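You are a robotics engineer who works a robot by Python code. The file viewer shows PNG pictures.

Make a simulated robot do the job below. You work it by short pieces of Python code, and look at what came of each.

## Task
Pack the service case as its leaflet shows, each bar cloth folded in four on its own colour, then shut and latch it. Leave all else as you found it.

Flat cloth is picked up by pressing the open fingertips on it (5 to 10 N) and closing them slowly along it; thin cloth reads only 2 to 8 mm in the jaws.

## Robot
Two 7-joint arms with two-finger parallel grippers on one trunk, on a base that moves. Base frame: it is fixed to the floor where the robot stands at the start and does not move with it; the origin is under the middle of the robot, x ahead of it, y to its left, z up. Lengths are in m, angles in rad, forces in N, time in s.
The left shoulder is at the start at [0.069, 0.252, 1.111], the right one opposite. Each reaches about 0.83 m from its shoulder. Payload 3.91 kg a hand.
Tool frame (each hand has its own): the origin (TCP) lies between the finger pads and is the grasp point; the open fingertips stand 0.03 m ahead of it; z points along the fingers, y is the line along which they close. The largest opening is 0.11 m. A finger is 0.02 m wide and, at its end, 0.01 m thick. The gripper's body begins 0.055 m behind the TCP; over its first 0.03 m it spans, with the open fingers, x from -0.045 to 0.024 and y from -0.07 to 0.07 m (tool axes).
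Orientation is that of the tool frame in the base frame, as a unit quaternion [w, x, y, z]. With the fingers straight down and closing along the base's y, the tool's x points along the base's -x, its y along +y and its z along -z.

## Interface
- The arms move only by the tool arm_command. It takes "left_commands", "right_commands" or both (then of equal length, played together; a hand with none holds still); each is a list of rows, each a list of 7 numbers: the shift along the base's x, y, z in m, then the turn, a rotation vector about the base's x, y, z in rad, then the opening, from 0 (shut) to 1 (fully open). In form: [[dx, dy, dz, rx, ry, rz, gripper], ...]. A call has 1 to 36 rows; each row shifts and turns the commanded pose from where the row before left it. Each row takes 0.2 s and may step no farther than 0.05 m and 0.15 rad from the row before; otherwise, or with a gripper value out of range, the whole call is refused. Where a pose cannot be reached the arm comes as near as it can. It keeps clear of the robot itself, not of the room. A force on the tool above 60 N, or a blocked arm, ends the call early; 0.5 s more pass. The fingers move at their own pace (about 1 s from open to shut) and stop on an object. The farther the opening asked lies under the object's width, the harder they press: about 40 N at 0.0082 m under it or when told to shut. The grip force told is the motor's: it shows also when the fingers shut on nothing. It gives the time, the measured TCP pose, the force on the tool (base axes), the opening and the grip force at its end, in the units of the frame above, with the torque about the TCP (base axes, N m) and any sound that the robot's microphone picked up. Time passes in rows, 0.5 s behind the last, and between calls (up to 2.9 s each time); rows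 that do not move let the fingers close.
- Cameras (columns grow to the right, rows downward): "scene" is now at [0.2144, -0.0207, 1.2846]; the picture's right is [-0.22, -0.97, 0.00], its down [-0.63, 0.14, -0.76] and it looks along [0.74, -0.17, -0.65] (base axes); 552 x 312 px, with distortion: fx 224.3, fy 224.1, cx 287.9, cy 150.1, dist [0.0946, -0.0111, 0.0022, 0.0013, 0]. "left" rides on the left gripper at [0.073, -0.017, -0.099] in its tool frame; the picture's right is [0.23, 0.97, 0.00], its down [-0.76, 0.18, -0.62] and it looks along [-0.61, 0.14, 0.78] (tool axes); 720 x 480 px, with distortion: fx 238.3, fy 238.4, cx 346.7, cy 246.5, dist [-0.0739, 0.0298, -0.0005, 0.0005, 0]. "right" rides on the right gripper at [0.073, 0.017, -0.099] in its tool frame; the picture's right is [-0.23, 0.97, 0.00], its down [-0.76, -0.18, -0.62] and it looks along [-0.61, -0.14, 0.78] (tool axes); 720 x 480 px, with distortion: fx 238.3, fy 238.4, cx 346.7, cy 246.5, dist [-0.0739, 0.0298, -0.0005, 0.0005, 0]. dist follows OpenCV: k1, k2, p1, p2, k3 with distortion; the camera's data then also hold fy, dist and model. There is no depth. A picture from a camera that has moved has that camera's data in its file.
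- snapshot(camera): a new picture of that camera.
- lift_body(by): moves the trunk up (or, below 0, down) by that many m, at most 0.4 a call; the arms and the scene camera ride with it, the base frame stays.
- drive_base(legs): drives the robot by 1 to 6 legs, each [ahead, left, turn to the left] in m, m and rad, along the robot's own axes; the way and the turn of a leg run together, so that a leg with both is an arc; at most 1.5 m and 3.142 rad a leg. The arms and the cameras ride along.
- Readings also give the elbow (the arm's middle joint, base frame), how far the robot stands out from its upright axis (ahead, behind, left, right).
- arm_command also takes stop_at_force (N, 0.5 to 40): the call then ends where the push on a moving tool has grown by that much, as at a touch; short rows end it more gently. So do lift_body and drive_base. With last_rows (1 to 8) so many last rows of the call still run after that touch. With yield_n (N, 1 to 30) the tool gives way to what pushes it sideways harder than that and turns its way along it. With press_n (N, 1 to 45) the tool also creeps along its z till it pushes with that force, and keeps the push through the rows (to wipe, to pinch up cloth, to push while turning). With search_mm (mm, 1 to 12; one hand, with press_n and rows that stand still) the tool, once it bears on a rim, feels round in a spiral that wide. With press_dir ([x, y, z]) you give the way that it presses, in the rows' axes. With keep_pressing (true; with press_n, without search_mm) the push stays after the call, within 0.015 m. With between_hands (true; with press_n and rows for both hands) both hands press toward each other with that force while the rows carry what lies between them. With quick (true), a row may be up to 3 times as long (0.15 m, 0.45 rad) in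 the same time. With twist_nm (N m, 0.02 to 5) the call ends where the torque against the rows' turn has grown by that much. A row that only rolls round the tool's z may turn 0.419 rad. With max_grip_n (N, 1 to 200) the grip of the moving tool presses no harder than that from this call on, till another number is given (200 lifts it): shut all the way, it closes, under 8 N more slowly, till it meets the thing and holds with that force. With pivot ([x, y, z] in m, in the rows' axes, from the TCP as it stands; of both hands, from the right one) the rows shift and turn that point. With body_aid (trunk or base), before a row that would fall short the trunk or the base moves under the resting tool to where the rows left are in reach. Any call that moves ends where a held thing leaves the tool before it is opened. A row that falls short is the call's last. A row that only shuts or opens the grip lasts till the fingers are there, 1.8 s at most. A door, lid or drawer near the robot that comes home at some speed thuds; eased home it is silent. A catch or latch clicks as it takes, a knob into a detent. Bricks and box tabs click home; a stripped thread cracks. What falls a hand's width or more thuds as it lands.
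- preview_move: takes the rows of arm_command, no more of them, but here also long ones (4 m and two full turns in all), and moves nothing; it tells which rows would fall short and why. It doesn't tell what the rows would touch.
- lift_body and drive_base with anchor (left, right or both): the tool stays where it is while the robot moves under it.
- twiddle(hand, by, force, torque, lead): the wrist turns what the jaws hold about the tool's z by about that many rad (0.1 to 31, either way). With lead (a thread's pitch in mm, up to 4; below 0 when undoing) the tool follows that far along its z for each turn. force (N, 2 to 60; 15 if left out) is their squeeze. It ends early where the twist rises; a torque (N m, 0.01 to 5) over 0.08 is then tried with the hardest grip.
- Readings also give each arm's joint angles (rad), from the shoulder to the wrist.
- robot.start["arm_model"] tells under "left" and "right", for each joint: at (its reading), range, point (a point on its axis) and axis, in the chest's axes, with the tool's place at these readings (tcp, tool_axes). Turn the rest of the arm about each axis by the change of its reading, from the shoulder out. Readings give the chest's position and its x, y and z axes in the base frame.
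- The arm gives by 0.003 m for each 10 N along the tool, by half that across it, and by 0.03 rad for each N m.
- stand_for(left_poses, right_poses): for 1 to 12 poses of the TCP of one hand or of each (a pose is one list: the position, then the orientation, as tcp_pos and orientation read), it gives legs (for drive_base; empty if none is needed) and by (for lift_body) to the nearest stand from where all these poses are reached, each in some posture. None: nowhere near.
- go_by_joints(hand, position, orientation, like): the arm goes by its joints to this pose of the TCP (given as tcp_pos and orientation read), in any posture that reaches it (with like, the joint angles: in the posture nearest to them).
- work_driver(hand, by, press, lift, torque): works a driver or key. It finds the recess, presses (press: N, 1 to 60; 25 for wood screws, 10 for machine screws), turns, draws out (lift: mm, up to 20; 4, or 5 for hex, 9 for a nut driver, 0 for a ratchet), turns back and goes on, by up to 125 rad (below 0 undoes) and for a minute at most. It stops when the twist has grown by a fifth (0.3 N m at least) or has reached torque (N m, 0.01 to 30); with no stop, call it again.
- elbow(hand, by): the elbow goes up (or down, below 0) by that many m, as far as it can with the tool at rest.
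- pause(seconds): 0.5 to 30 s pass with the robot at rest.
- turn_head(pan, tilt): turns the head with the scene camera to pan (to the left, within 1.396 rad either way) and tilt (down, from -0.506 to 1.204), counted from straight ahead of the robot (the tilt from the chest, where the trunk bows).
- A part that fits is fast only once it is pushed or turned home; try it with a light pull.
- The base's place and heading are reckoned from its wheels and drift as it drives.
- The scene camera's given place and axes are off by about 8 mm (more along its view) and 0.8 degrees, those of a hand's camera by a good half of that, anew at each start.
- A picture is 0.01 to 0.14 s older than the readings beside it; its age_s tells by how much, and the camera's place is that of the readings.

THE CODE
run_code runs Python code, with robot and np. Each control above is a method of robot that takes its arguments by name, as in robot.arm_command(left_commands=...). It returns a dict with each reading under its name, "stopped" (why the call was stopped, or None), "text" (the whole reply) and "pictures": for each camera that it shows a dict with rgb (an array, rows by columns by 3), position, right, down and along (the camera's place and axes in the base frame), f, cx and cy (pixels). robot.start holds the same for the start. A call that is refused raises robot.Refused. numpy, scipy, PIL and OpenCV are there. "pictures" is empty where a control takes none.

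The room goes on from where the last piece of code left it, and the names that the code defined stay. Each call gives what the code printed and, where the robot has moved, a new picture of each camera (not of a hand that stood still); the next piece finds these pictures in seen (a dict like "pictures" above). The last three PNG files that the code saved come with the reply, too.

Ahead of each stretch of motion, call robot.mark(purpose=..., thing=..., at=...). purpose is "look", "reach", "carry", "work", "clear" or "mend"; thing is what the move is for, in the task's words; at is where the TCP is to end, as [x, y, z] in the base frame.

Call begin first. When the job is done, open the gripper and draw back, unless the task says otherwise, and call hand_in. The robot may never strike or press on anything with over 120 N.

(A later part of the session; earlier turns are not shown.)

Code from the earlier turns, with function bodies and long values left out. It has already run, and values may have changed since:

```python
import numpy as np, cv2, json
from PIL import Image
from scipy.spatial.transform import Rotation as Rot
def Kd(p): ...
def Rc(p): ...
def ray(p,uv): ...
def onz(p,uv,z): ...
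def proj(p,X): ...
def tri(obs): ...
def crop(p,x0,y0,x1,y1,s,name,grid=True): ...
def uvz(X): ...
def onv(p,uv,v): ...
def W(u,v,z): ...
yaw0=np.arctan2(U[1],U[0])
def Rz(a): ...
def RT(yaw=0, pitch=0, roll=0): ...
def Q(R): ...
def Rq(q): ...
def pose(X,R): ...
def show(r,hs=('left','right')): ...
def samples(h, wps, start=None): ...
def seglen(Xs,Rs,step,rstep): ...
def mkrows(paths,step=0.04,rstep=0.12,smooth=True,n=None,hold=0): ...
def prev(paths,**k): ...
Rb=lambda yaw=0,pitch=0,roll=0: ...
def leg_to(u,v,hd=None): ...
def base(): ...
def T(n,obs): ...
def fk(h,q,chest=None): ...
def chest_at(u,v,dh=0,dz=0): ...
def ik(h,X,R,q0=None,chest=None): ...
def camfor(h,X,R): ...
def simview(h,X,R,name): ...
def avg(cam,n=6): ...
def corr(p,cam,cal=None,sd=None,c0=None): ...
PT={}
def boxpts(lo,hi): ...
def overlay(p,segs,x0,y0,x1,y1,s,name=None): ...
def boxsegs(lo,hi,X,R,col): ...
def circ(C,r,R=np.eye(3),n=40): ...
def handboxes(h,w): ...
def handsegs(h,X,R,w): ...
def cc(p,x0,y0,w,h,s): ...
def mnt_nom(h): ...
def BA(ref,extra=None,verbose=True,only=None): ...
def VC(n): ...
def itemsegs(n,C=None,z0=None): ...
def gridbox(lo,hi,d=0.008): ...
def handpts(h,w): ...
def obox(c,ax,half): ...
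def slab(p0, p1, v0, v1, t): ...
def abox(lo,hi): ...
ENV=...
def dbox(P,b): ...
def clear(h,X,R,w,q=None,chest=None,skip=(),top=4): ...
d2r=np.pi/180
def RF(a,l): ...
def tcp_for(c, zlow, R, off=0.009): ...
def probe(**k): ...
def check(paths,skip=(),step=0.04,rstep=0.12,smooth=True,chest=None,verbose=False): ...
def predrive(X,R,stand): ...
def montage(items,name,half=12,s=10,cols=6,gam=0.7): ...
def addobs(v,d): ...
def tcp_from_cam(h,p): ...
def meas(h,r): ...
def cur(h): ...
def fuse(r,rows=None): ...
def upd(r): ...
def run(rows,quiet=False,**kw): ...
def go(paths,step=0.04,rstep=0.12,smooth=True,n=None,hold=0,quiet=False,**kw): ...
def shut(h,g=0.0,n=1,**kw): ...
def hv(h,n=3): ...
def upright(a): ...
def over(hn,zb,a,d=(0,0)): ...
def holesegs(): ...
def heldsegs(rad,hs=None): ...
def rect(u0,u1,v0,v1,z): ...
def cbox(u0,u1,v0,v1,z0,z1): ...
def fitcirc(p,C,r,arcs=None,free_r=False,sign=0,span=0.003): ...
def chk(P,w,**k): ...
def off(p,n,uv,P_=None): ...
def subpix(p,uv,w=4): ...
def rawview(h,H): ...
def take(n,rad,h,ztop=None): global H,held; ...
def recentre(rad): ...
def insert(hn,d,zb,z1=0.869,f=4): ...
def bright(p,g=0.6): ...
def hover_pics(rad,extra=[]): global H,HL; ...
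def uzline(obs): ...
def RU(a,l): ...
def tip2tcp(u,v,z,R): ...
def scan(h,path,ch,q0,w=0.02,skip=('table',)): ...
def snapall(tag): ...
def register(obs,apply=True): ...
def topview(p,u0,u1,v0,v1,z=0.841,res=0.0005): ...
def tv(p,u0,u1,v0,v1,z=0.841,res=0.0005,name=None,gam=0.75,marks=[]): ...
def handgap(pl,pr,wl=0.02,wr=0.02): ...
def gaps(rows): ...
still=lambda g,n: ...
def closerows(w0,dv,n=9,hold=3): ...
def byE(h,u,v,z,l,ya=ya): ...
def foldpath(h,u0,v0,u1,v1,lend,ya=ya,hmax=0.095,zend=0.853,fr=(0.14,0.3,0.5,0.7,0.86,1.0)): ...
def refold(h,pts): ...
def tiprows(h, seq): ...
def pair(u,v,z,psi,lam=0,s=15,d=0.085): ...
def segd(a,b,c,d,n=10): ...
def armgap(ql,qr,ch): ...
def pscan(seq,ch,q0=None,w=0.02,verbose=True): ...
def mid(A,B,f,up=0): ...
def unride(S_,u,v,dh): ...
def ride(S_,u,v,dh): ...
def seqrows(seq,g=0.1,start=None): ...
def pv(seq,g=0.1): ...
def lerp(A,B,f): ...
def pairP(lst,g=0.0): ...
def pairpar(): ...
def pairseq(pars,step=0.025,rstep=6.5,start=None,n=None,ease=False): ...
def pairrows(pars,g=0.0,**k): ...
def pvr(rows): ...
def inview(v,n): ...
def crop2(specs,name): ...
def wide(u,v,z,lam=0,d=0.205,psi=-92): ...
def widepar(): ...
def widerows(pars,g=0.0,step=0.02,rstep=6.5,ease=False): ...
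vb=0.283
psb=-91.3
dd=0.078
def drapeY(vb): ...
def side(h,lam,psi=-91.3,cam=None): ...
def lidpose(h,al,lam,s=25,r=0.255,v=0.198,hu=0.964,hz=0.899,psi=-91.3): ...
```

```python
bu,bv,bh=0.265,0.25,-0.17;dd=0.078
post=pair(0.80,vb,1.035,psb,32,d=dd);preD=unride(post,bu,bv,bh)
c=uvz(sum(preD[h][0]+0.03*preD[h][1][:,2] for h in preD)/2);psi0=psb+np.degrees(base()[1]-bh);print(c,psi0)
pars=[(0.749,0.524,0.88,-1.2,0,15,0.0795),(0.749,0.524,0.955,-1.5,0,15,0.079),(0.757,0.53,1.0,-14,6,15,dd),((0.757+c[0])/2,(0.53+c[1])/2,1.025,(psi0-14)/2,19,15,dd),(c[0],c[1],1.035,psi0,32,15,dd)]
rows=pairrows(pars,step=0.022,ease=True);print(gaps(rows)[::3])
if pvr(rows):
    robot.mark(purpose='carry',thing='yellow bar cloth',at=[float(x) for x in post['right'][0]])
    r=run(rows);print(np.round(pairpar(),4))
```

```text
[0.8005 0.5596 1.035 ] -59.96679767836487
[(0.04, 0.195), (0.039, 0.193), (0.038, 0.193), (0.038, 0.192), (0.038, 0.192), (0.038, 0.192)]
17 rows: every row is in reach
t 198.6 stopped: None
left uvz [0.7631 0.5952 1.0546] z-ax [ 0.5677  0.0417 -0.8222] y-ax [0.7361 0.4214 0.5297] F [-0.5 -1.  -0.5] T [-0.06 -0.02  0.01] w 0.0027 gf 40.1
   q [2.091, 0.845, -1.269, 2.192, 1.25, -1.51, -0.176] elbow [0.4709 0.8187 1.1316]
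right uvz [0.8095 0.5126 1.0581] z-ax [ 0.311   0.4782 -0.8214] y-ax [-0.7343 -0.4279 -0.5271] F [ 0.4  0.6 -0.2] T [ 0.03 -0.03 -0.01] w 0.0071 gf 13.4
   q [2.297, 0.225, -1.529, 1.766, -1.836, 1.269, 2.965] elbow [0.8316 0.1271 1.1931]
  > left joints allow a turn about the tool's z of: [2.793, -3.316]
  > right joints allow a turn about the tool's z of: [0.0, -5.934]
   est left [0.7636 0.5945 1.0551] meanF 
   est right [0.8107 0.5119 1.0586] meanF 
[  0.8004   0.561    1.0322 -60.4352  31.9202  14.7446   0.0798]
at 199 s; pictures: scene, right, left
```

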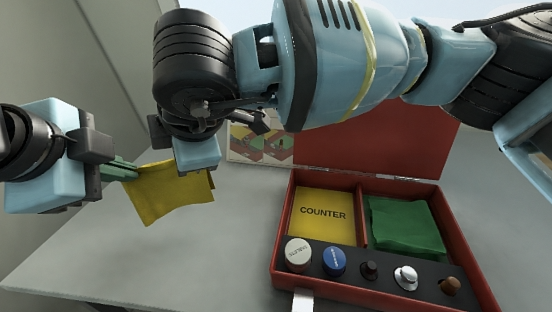

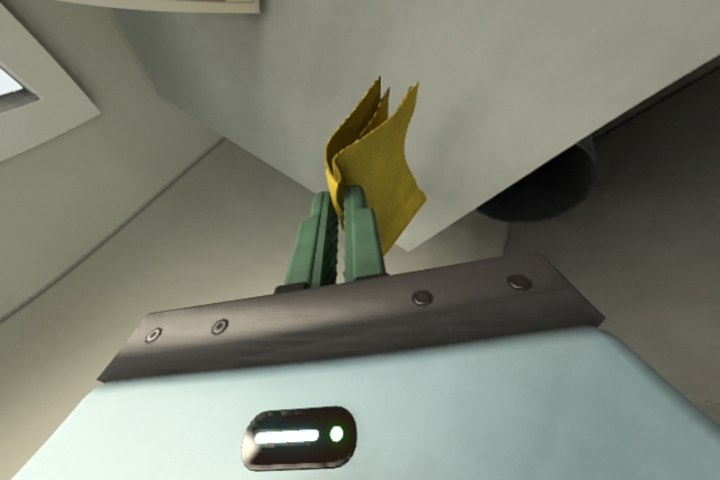

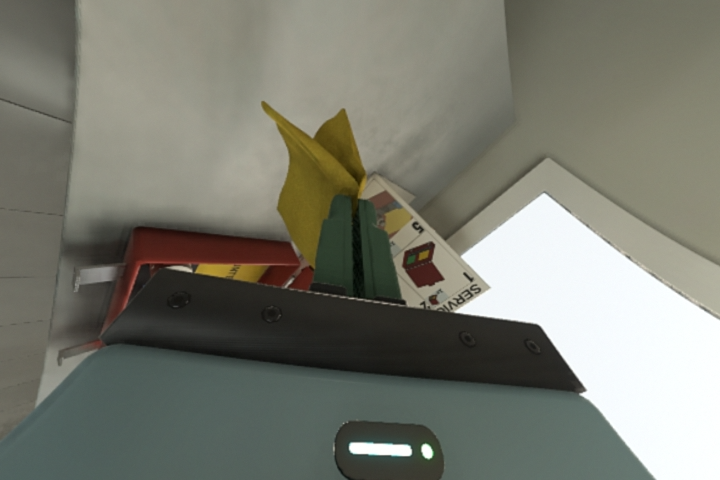

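```python
robot.mark(purpose='carry',thing='yellow bar cloth',at=[float(x) for x in post['right'][0]])
r=upd(robot.drive_base(legs=[leg_to(bu,bv,yaw0+bh)]));show(r);print(base(),np.round(pairpar(),4))
snapall('y2')
names=['foamBR','foamBL','ybFL','ybFR','ybBL','lidTR','lidTL','lidBR','lidBL','leafBL','leafTL']
items=[(v,n) for v in('Sy2','Ly2','Ry2') for n in names if inview(v,n)]
montage(items,'a.png',half=10,s=8,cols=7)
```

```text
t 205.5 stopped: stopped in leg 1: the robot was blocked (the scanner: something stands in the base's way); the commanded pose is now the measured one
left uvz [0.7857 0.3441 1.056 ] z-ax [ 0.5125 -0.2446 -0.8231] y-ax [0.8491 0.0014 0.5283] F [-1.  -0.1  0.5] T [-0.01 -0.03  0.03] w 0.0027 gf 40.3
   q [2.091, 0.845, -1.269, 2.192, 1.248, -1.51, -0.175] elbow [0.6434 0.6884 1.1302]
right uvz [0.7863 0.2506 1.0582] z-ax [ 0.5068  0.2656 -0.8201] y-ax [-0.85   -0.0047 -0.5267] F [-0.7  0.7  0.1] T [-0.03 -0.01  0.06] w 0.003 gf 39.9
   q [2.292, 0.229, -1.525, 1.766, -1.838, 1.262, 2.962] elbow [ 0.6115 -0.0965  1.1914]
  > stops so far: 1
  > stopped in leg 1: the robot was blocked (the scanner: something stands in the base's way); the commanded pose is now the measured one
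(array([0.2653, 0.252 ]), np.float64(-0.14813245429393573)) [  0.8013   0.2978   1.0321 -89.6487  31.8325  14.7594   0.0793]
at 206 s; pictures: scene, right, left, a.png
```

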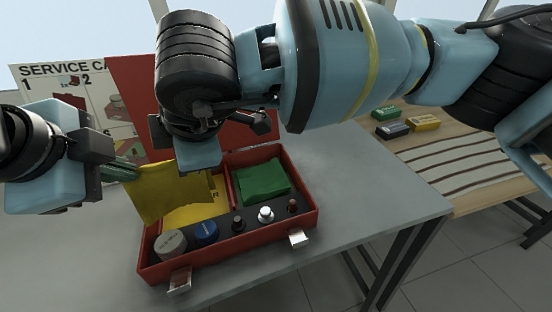

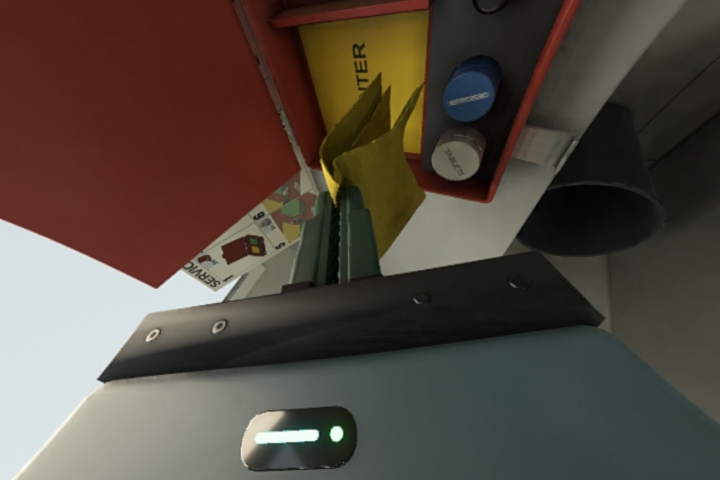

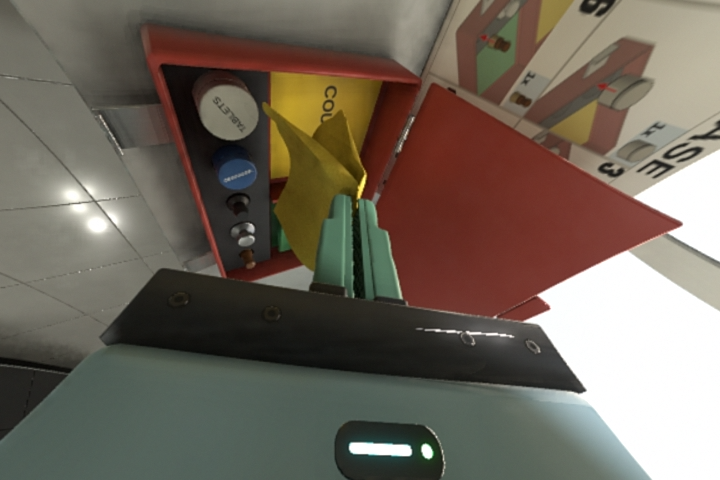

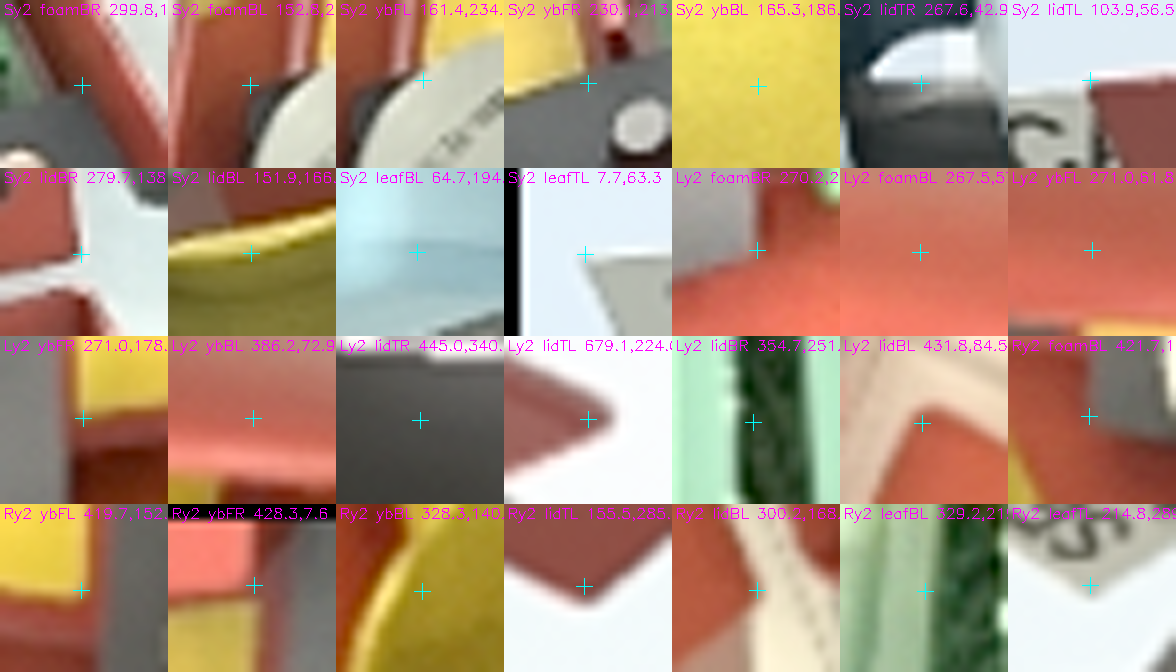

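```python
register([('Sy2','lidTL',(103.8,57.0)),('Sy2','lidBR',(279.3,139.5)),('Sy2','leafTL',(7.2,63.7)),('Ly2','ybFR',(270.3,178.2)),('Ly2','lidTL',(682.8,224.0)),('Ly2','lidBL',(432.4,82.2)),('Ry2','ybFL',(419.8,153.9)),('Ry2','lidTL',(155.7,287.6)),('Ry2','leafTL',(215.0,290.3))])
S=VC('Sy2');L=VC('Ly2');Rr=VC('Ry2')
crop2([(bright(L,0.6),250,90,390,270,3.2),(bright(Rr,0.6),305,60,445,270,3.2),(bright(S,0.6),115,150,225,240,4)],'a.png')
for n in['ybFR','ybFL','ybBL']: print(n,uvz(PT[n]))
print({k:ENV[k][0].round(4) for k in('cL','div','cB','cF','foam')})
for obs in[[(S,(146,226)),(L,(262,100)),(Rr,(425,197))],[(S,(214,201)),(Rr,(424,83))]]:
    X,e=tri(obs);print(uvz(X),e)
for p,uv in[(L,(343,109)),(Rr,(381,72)),(Rr,(391,87))]:
    print(uv,[uvz(onz(p,uv,z)).round(3) for z in(0.92,0.93,0.94)])
```

```text
drift [-1.2592  2.3251  0.    ] -0.0032372631717205343 res [-1.  -0.4  0.  -0.8 -0.2 -0.3 -0.  -0.6 -0.6 -1.2 -0.1  0.5  0.2  0.   1.  -1.1  0.  -0.5]
ybFR [0.8062 0.2168 0.847 ]
ybFL [0.8097 0.3561 0.847 ]
ybBL [0.9504 0.353  0.8469]
{'cL': array([0.8385, 0.3673, 0.8685]), 'div': array([0.8746, 0.2036, 0.859 ]), 'cB': array([0.9561, 0.2022, 0.8685]), 'cF': array([0.7134, 0.208 , 0.8685]), 'foam': array([0.7562, 0.207 , 0.8525])}
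[0.78   0.3531 0.9227] [0.2, 0.5, 0.2]
[0.7843 0.2365 0.9285] [0.1, 0.5]
(343, 109) [array([0.853, 0.344, 0.92 ]), array([0.847, 0.349, 0.93 ]), array([0.84 , 0.354, 0.94 ])]
(381, 72) [array([0.821, 0.232, 0.92 ]), array([0.816, 0.229, 0.93 ]), array([0.811, 0.225, 0.94 ])]
(391, 87) [array([0.813, 0.243, 0.92 ]), array([0.809, 0.239, 0.93 ]), array([0.805, 0.234, 0.94 ])]
at 206 s; pictures: a.png
```

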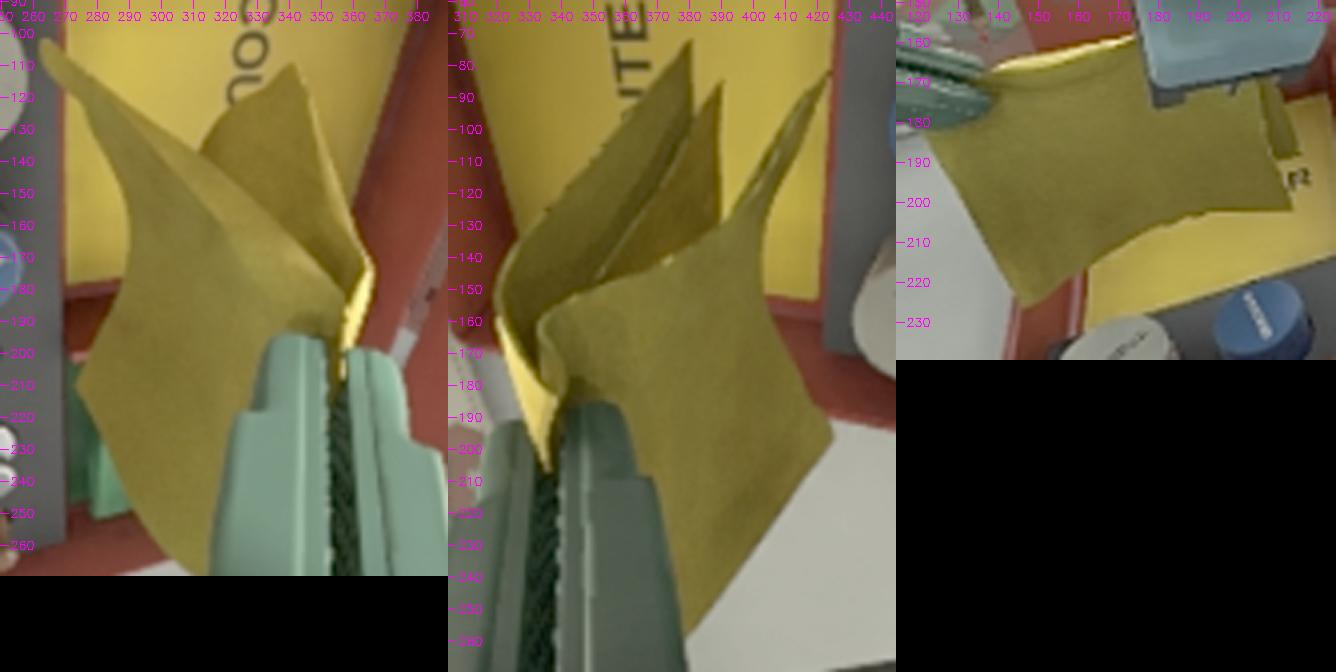

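```python
vb=0.288;psb=-91.4;dd=0.0785
pars=[(0.85,0.292,1.013,-90.5,37,15,dd),(0.885,vb,0.986,psb,41,15,dd),(0.92,vb,0.969,psb,45,15,dd),(0.951,vb,0.962,psb,47,15,dd)]
rows=pairrows(pars,step=0.018)
pscan([pair(*p) for p in pars[-2:]],None,w=0.004)
after=[(0.935,vb,0.951,psb,47,15,dd),(0.90,vb,0.944,psb,45,15,dd),(0.868,vb,0.917,psb,39,15,dd),(0.845,vb,0.888,psb,30,15,dd),(0.834,vb,0.863,psb,21,15,dd)]
print(pv([pair(*p) for p in pars+after]))
if pvr(rows):
    robot.mark(purpose='carry',thing='yellow bar cloth',at=[float(x) for x in pair(*pars[-1])['right'][0]])
    r=run(rows);print(np.round(pairpar(),4))
    S=corr(avg('scene'),'scene');L=hv('left');Rr=hv('right')
    crop2([(bright(L,0.6),210,70,400,280,3.2),(bright(Rr,0.6),300,60,490,270,3.2)],'c.png')
```

```text
l [0.901 0.336 0.989] [ 1.93  0.79 -1.4   1.93  0.85 -1.17 -0.33] 0.0 0.0 [(0.053, 'fing', 'lid')]
  r [0.898 0.242 0.989] [ 2.15  0.16 -1.67  1.5  -2.19  1.01  2.91] 0.0 0.0 [(0.054, 'fing', 'lid')]
     gap (0.038, 0.192) [np.float64(0.192), np.float64(0.186), np.float64(0.186), np.float64(0.156)]
  l [0.931 0.336 0.982] [ 1.92  0.76 -1.41  1.82  0.82 -1.1  -0.38] 0.0 0.0 [(0.021, 'fing', 'lid')]
  r [0.929 0.242 0.982] [ 2.12  0.12 -1.68  1.37 -2.21  0.93  2.86] 0.0 0.0 [(0.023, 'fing', 'lid')]
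     gap (0.038, 0.192) [np.float64(0.192), np.float64(0.186), np.float64(0.186), np.float64(0.156)]
every row is in reach
10 rows: every row is in reach
t 208.3 stopped: None
left uvz [0.9297 0.3333 0.9822] z-ax [ 0.7013 -0.2749 -0.6578] y-ax [ 0.6801 -0.0185  0.7329] F [-0.6  0.6  0.1] T [-0.02  0.02  0.04] w 0.0027 gf 40.4
   q [1.904, 0.754, -1.386, 1.826, 0.812, -1.112, -0.386] elbow [0.6597 0.6602 1.0812]
right uvz [0.931  0.2402 0.9804] z-ax [ 0.7104  0.2417 -0.6609] y-ax [-0.6837  0.0145 -0.7296] F [-0.7 -0.1 -0.4] T [0.02 0.05 0.01] w 0.003 gf 39.9
   q [2.07, 0.122, -1.607, 1.358, -2.241, 0.972, 2.8] elbow [ 0.6298 -0.0643  1.1176]
  > left joints allow a turn about the tool's z of: [3.316, -4.538]
  > right joints allow a turn about the tool's z of: [0.698, -4.189]
  > stops so far: 1
   est left [0.9302 0.3347 0.982 ] meanF 
   est right [0.9301 0.2412 0.9811] meanF 
[  0.9513   0.2874   0.9618 -89.858   46.9619  14.9628   0.078 ]
at 209 s; pictures: scene, right, left, c.png
```

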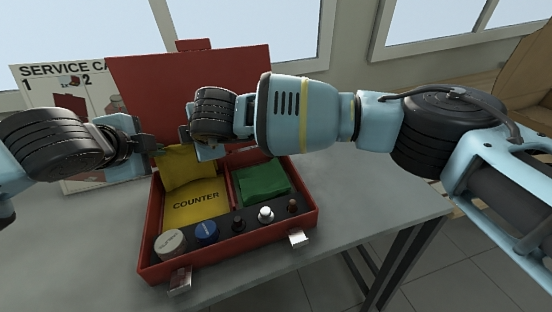

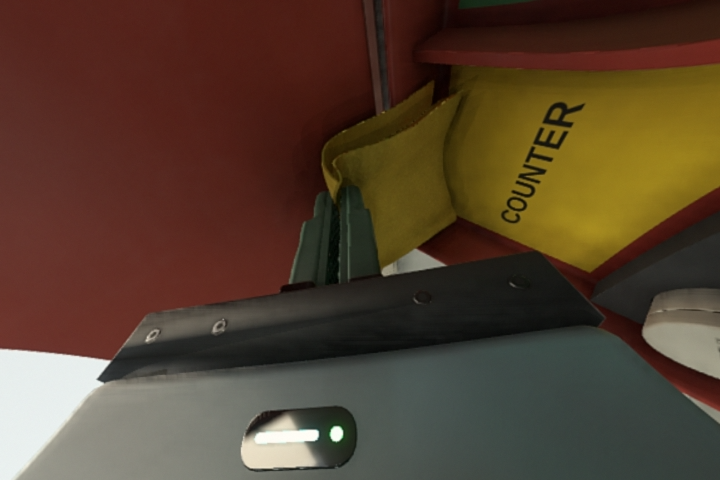

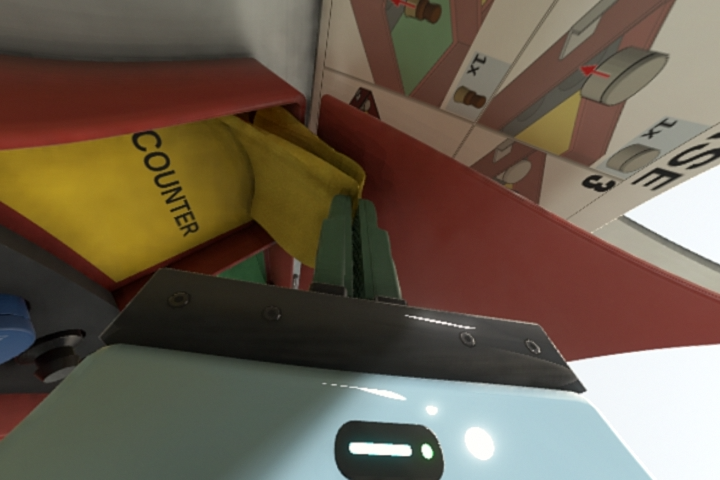

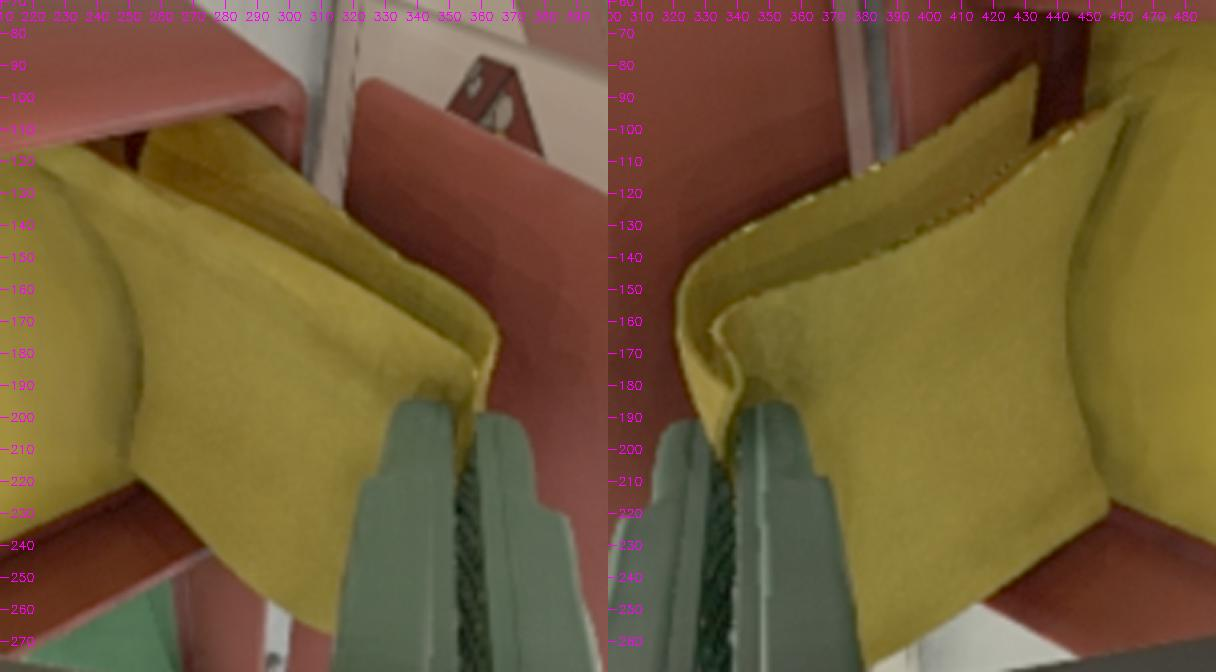

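```python
for obs in[[(L,(250.5,215.5)),(Rr,(462,90))],[(S,(165.5,193)),(Rr,(456.5,219))]]:
    X,e=tri(obs);print(uvz(X),e)
crop(bright(S,0.6),145,135,235,205,10,'a.png')
print([uvz(onz(Rr,(456.5,219),z)).round(3) for z in(0.85,0.86)],[uvz(onz(Rr,(433,79),z)).round(3) for z in(0.85,0.86,0.87)])
```

```text
[0.9342 0.2291 0.8543] [0.0, 0.0]
[0.9215 0.3486 0.8541] [0.5, 1.1]
[array([0.924, 0.355, 0.85 ]), array([0.92 , 0.343, 0.86 ])] [array([0.958, 0.226, 0.85 ]), array([0.952, 0.222, 0.86 ]), array([0.946, 0.217, 0.87 ])]
at 209 s; pictures: a.png
```

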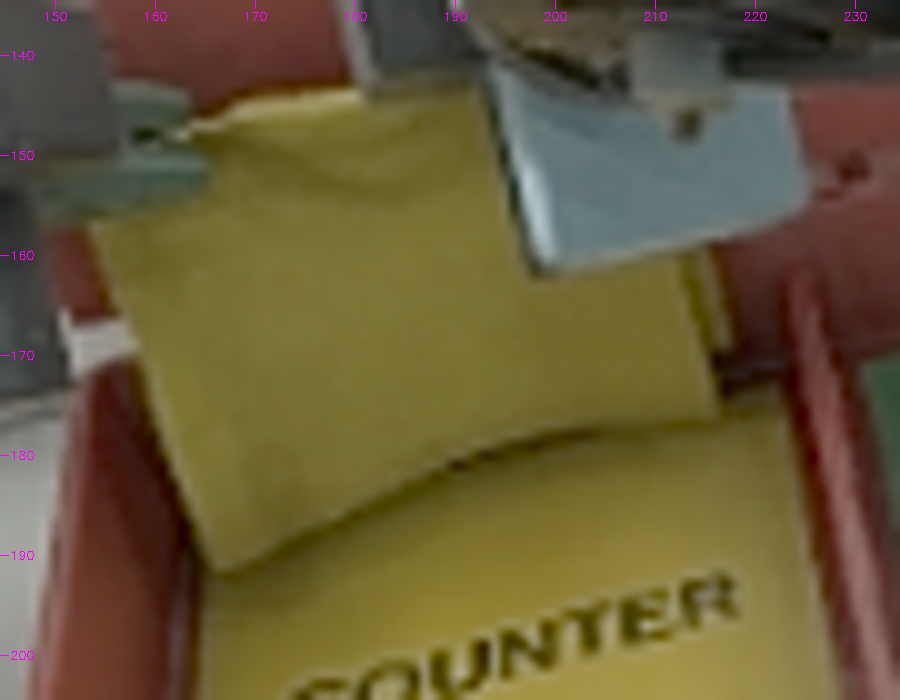

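```python
pars=[(0.938,vb,0.9545,psb,47,15,dd),(0.92,vb,0.953,psb,47,15,dd),(0.897,vb,0.944,psb,45,15,dd),(0.876,vb,0.926,psb,41,15,dd)]
rows=pairrows(pars,step=0.016)
if pvr(rows):
    robot.mark(purpose='carry',thing='yellow bar cloth',at=[float(x) for x in pair(0.834,vb,0.863,psb,21,15,dd)['right'][0]])
    r=run(rows);print(np.round(pairpar(),4))
    S=corr(avg('scene'),'scene');L=hv('left');Rr=hv('right')
    crop2([(bright(L,0.6),230,90,420,280,3.2),(bright(Rr,0.6),280,70,470,270,3.2)],'c.png')
```

```text
6 rows: every row is in reach
t 210.7 stopped: None
left uvz [0.8586 0.3353 0.9468] z-ax [ 0.6264 -0.2754 -0.7292] y-ax [ 0.7554 -0.0164  0.655 ] F [-0.8 -0.9 -0.3] T [-0.01  0.02  0.01] w 0.0027 gf 40.1
   q [1.868, 0.827, -1.396, 2.054, 0.824, -1.218, -0.251] elbow [0.6454 0.6812 1.0625]
right uvz [0.8532 0.2423 0.9478] z-ax [ 0.6355  0.2424 -0.7331] y-ax [-0.7574  0.0114 -0.6528] F [0.3 0.4 0. ] T [-0.    0.03  0.  ] w 0.003 gf 40.1
   q [1.953, 0.208, -1.494, 1.655, -2.316, 1.203, 2.89] elbow [ 0.6181 -0.0907  1.0701]
  > left joints allow a turn about the tool's z of: [3.491, -4.538]
  > right joints allow a turn about the tool's z of: [0.698, -4.538]
  > stops so far: 1
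   est left [0.8587 0.3356 0.947 ] meanF 
   est right [0.8548 0.2416 0.9476] meanF 
[  0.8757   0.2881   0.9254 -92.6502  40.9043  14.9721   0.0786]
at 211 s; pictures: scene, right, left, c.png
```

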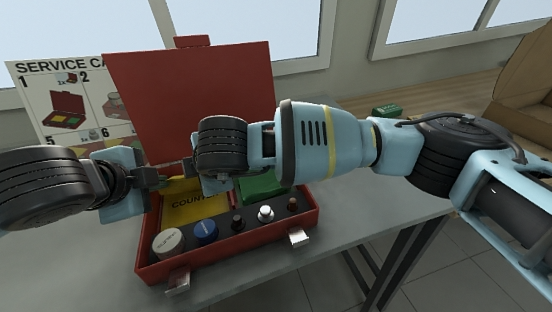

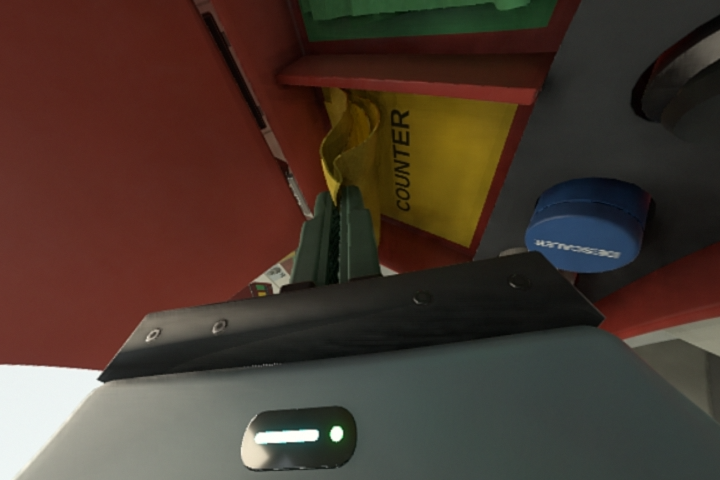

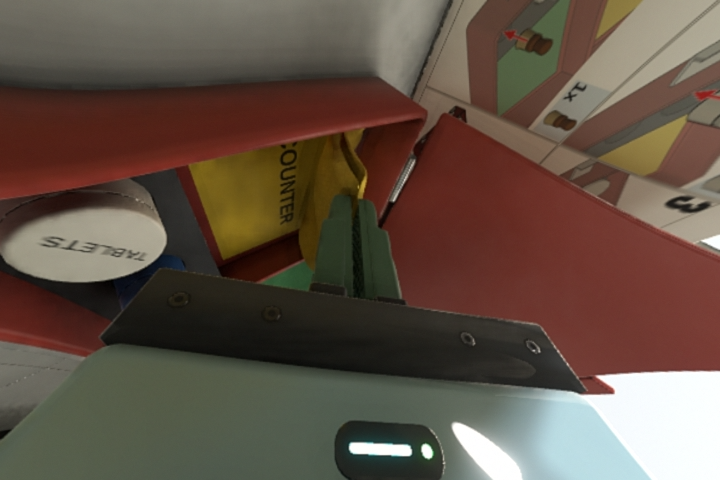

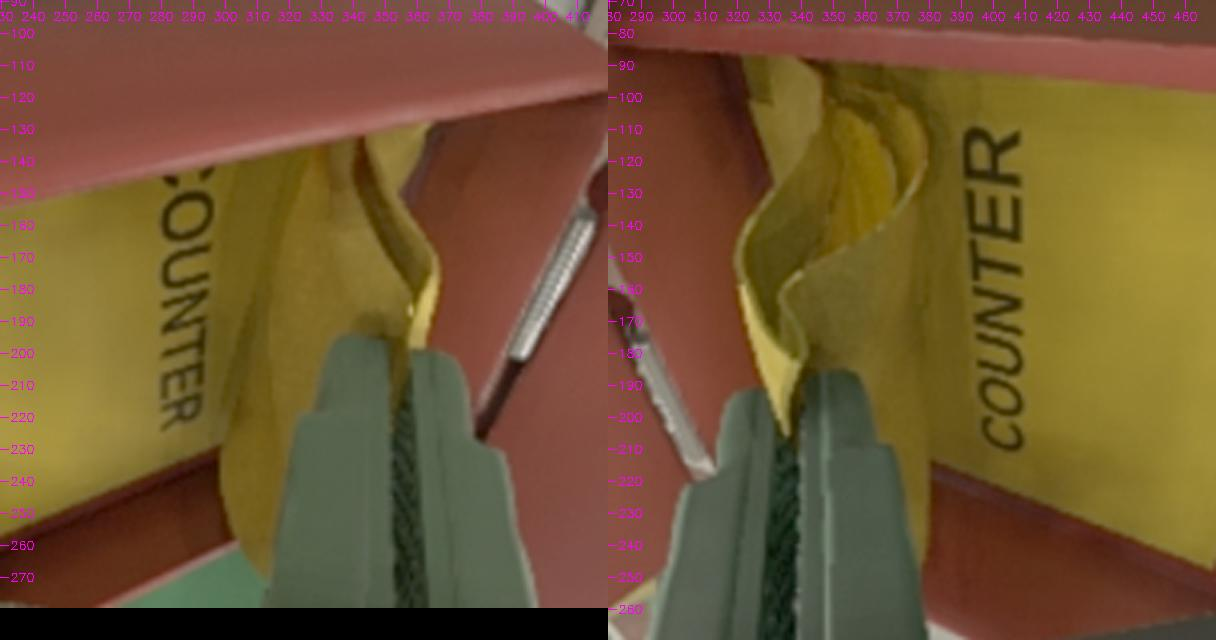

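```python
pars=[(0.86,vb,0.908,psb,36,15,dd),(0.845,vb,0.886,psb,29,15,0.079),(0.834,vb,0.863,psb,21,15,0.08)]
rows=pairrows(pars,step=0.016)
cl=[clear(h,*pair(*p)[h],0.004,top=3) for p in pars[1:] for h in('left','right')];print(cl)
if pvr(rows) and min(c[0][0] for c in cl)>0.007:
    r=run(rows);print(np.round(pairpar(),4))
    S=corr(avg('scene'),'scene');L=hv('left');Rr=hv('right')
    Image.fromarray(np.hstack([tv(p,0.77,0.98,0.18,0.39,z=0.855,gam=0.55,res=0.0005) for p in(L,S,Rr)])).save('a.png')
```

```text
[[(0.019, 'fing', 'cL'), (0.025, 'body', 'cL'), (0.032, 'fing', 'white')], [(0.029, 'body', 'black'), (0.029, 'fing', 'div'), (0.034, 'fing', 'foam')], [(0.014, 'fing', 'cL'), (0.014, 'fing', 'foam'), (0.015, 'body', 'cL')], [(0.014, 'fing', 'foam'), (0.016, 'fing', 'table'), (0.018, 'body', 'black')]]
5 rows: every row is in reach
t 212.4 stopped: None
left uvz [0.8237 0.3357 0.89  ] z-ax [ 0.34   -0.2651 -0.9023] y-ax [ 0.9331 -0.0245  0.3588] F [0.2 0.7 0.2] T [-0.06 -0.04  0.01] w 0.0027 gf 39.9
   q [1.819, 0.799, -1.4, 1.969, 1.131, -1.267, -0.319] elbow [0.6475 0.6746 1.0496]
right uvz [0.821  0.2419 0.8892] z-ax [ 0.3525  0.2532 -0.9009] y-ax [-0.9333  0.025  -0.3581] F [0.6 0.7 0.9] T [ 0.03 -0.04  0.03] w 0.0032 gf 39.8
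   q [1.831, 0.18, -1.407, 1.559, -2.065, 1.307, 2.77] elbow [ 0.6143 -0.0797  1.0336]
  > left joints allow a turn about the tool's z of: [2.793, -4.014]
  > right joints allow a turn about the tool's z of: [0.698, -5.934]
  > stops so far: 1
   est left [0.8243 0.336  0.8896] meanF 
   est right [0.8219 0.2408 0.8895] meanF 
[  0.8335   0.2882   0.8625 -91.4482  21.0087  14.9874   0.0797]
at 212 s; pictures: scene, right, left, a.png
```

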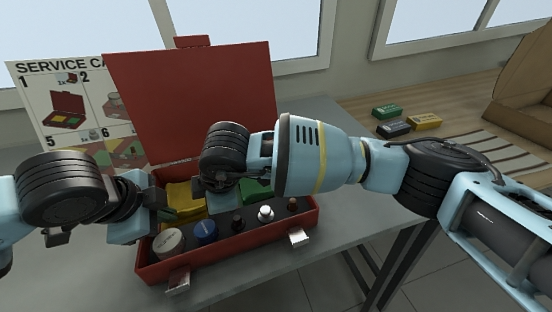

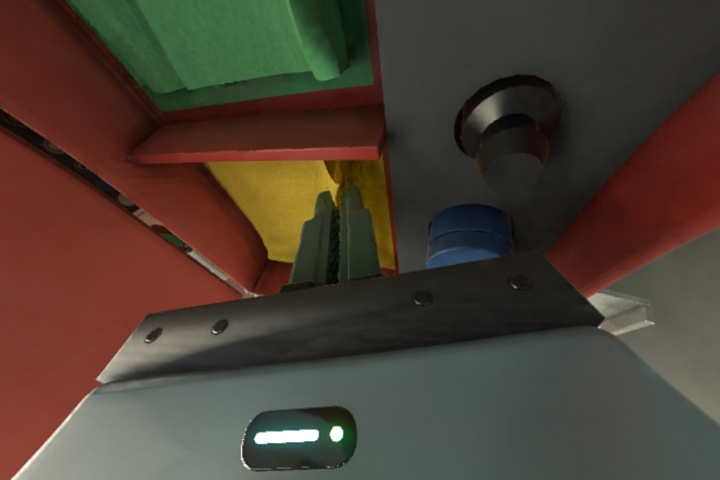

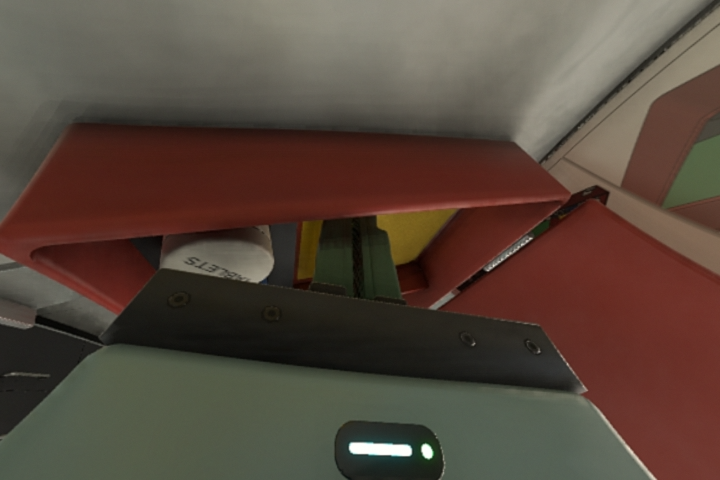

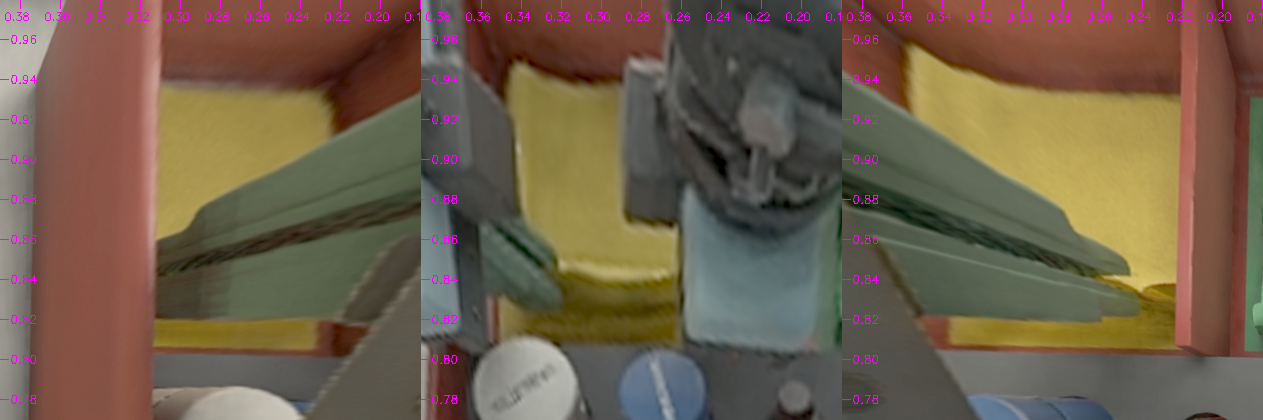

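```python
seq=[pair(0.832,vb,0.863,psb,21,15,0.08),pair(0.830,vb,0.864,psb,21,15,0.08),pair(0.828,vb,0.867,psb,21,15,0.08),pair(0.825,vb,0.876,psb,21,15,0.08),pair(0.821,vb,0.894,psb,21,15,0.081),pair(0.816,vb-0.003,0.92,psb,21,15,0.088),pair(0.813,vb-0.014,0.95,psb,21,15,0.11),pair(0.812,vb-0.032,0.98,psb,21,15,0.145)]
gs=[0.08,0.16,0.21,0.22,0.24,0.27,0.3,0.32]
rows=seqrows(seq)
for h in rows:
    for w,g in zip(rows[h],gs): w[6]=g
cl=[clear(h,*S_[h],g*0.11,top=1)[0] for S_,g in zip(seq,gs) for h in S_];print(cl,[round(np.linalg.norm(w[:3]),3) for w in rows['right']])
if pvr(rows) and min(c[0] for c in cl)>0.004:
    robot.mark(purpose='clear',thing='yellow bar cloth',at=[float(x) for x in seq[-1]['right'][0]])
    r=run(rows)
    S=corr(avg('scene'),'scene');L=hv('left');Rr=hv('right')
    Image.fromarray(np.hstack([tv(p,0.77,0.98,0.18,0.39,z=0.855,gam=0.55,res=0.0005) for p in(L,S,Rr)])).save('a.png')
```

```text
[(0.01, 'fing', 'foam'), (0.01, 'fing', 'foam'), (0.005, 'fing', 'foam'), (0.005, 'fing', 'foam'), (0.004, 'fing', 'white'), (0.006, 'fing', 'foam'), (0.004, 'fing', 'white'), (0.007, 'fing', 'foam'), (0.007, 'fing', 'white'), (0.013, 'fing', 'blue'), (0.019, 'fing', 'white'), (0.025, 'fing', 'blue'), (0.046, 'fing', 'white'), (0.048, 'fing', 'black'), (0.075, 'fing', 'cL'), (0.078, 'fing', 'steel')] [np.float64(0.002), np.float64(0.002), np.float64(0.004), np.float64(0.009), np.float64(0.018), np.float64(0.027), np.float64(0.037), np.float64(0.046)]
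8 rows: every row is in reach
at 212 s; pictures: scene
```

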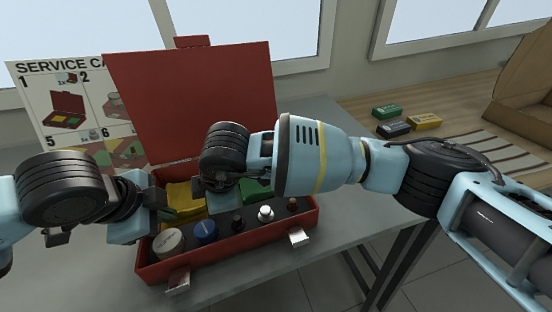

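```python
seq=[pair(0.832,vb,0.863,psb,21,15,0.08),pair(0.8305,vb,0.864,psb,21,15,0.08),pair(0.829,vb,0.867,psb,20,15,0.08),pair(0.8275,vb,0.876,psb,19,15,0.08),pair(0.825,vb,0.894,psb,19,15,0.081),pair(0.821,vb-0.003,0.92,psb,19,15,0.088),pair(0.818,vb-0.014,0.95,psb,20,15,0.11),pair(0.817,vb-0.032,0.98,psb,21,15,0.145)]
gs=[0.08,0.15,0.19,0.2,0.21,0.24,0.28,0.32]
rows=seqrows(seq)
for h in rows:
    for w,g in zip(rows[h],gs): w[6]=g
cl=[clear(h,*S_[h],g*0.11,top=1)[0] for S_,g in zip(seq,gs) for h in S_];print(cl)
if pvr(rows) and min(c[0] for c in cl)>0.005:
    robot.mark(purpose='clear',thing='yellow bar cloth',at=[float(x) for x in seq[-1]['right'][0]])
    r=run(rows)
    S=corr(avg('scene'),'scene');L=hv('left');Rr=hv('right')
    Image.fromarray(np.hstack([tv(p,0.77,0.98,0.18,0.39,z=0.855,gam=0.55,res=0.0005) for p in(L,S,Rr)])).save('a.png')
```

```text
[(0.01, 'fing', 'foam'), (0.01, 'fing', 'foam'), (0.006, 'fing', 'foam'), (0.006, 'fing', 'foam'), (0.007, 'fing', 'foam'), (0.007, 'fing', 'foam'), (0.008, 'fing', 'white'), (0.01, 'fing', 'foam'), (0.012, 'fing', 'white'), (0.018, 'fing', 'blue'), (0.024, 'fing', 'white'), (0.03, 'fing', 'blue'), (0.048, 'fing', 'white'), (0.051, 'fing', 'black'), (0.075, 'fing', 'cL'), (0.079, 'fing', 'steel')]
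8 rows: every row is in reach
t 214.4 stopped: None
left uvz [0.8085 0.3393 1.0078] z-ax [ 0.3432 -0.2668 -0.9006] y-ax [ 0.9321 -0.0209  0.3615] F [-0.4  0.4  0. ] T [ 0.04 -0.04  0.02] w 0.0352 gf 0.1
   q [2.018, 0.806, -1.283, 2.025, 1.356, -1.459, -0.3] elbow [0.6534 0.6775 1.1022]
right uvz [0.8022 0.1764 1.0101] z-ax [ 0.3589  0.2537 -0.8983] y-ax [-0.9305  0.0221 -0.3655] F [-0.1  0.8 -0.6] T [-0.01  0.02 -0.02] w 0.0349 gf 0.0
   q [1.995, 0.351, -1.26, 1.735, -1.857, 1.485, 2.744] elbow [ 0.606  -0.1427  1.0925]
  > left joints allow a turn about the tool's z of: [2.618, -3.316]
  > right joints allow a turn about the tool's z of: [0.524, -5.76]
  > stops so far: 1
   est left [0.8086 0.3379 1.0071] meanF 
   est right [0.8037 0.1759 1.0081] meanF
at 214 s; pictures: scene, right, left, a.png
```

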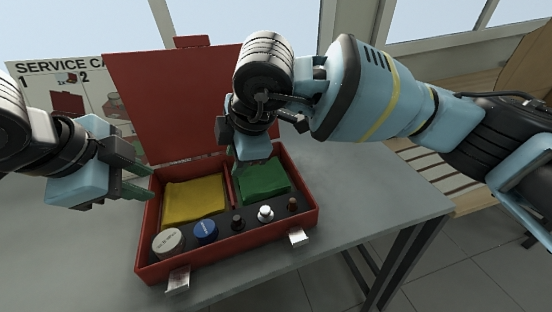

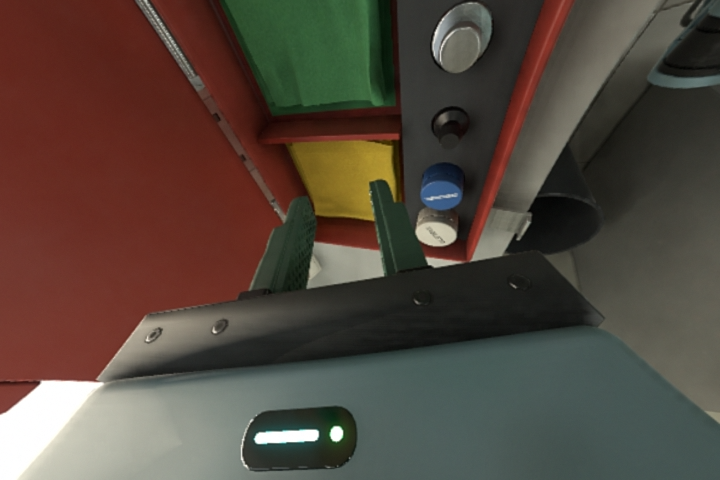

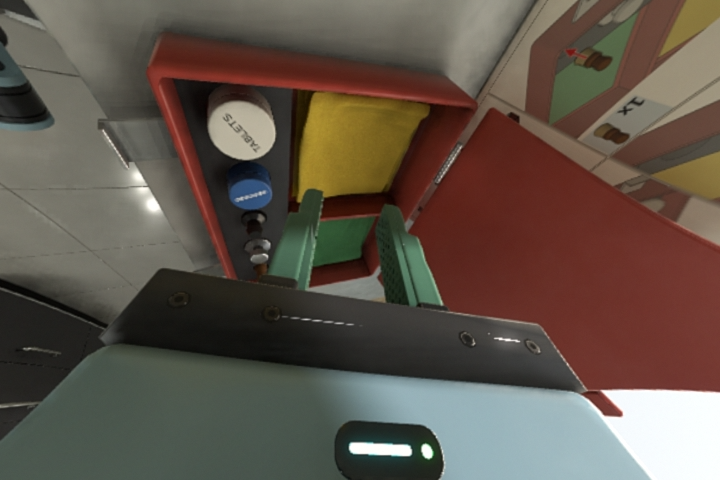

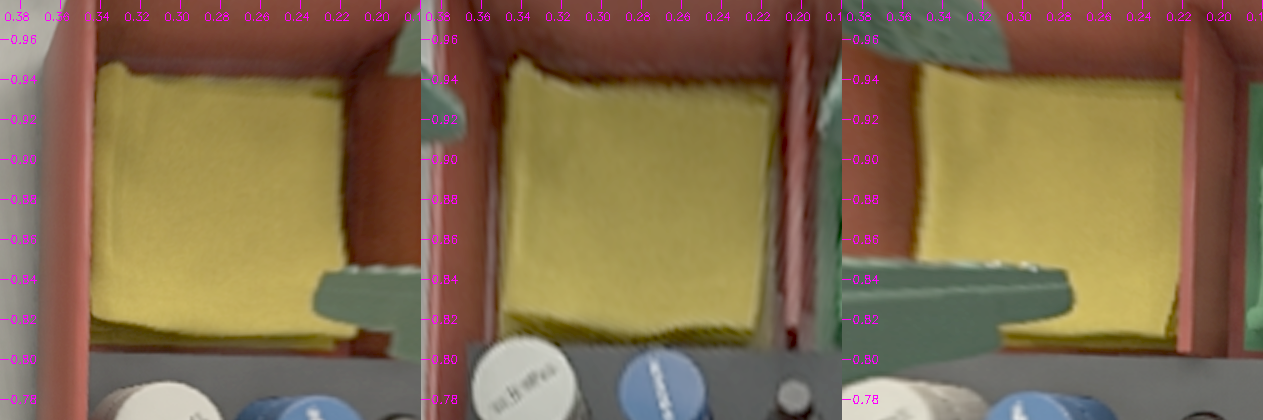

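```python
S=corr(avg('scene',10),'scene');L=hv('left',8);Rr=hv('right',8)
crop2([(bright(L,0.7),85,100,195,200,5),(bright(Rr,0.7),470,190,550,260,6)],'a.png')
crop2([(bright(S,0.7),155,255,205,305,8),(bright(S,0.7),275,215,325,260,8),(bright(S,0.7),165,25,220,60,8)],'b.png')
crop2([(bright(L,0.6),570,375,640,430,6),(bright(L,0.6),410,90,530,220,4),(bright(Rr,0.6),0,365,70,425,5)],'c.png')
```

```text
at 214 s; pictures: a.png, b.png, c.png
```

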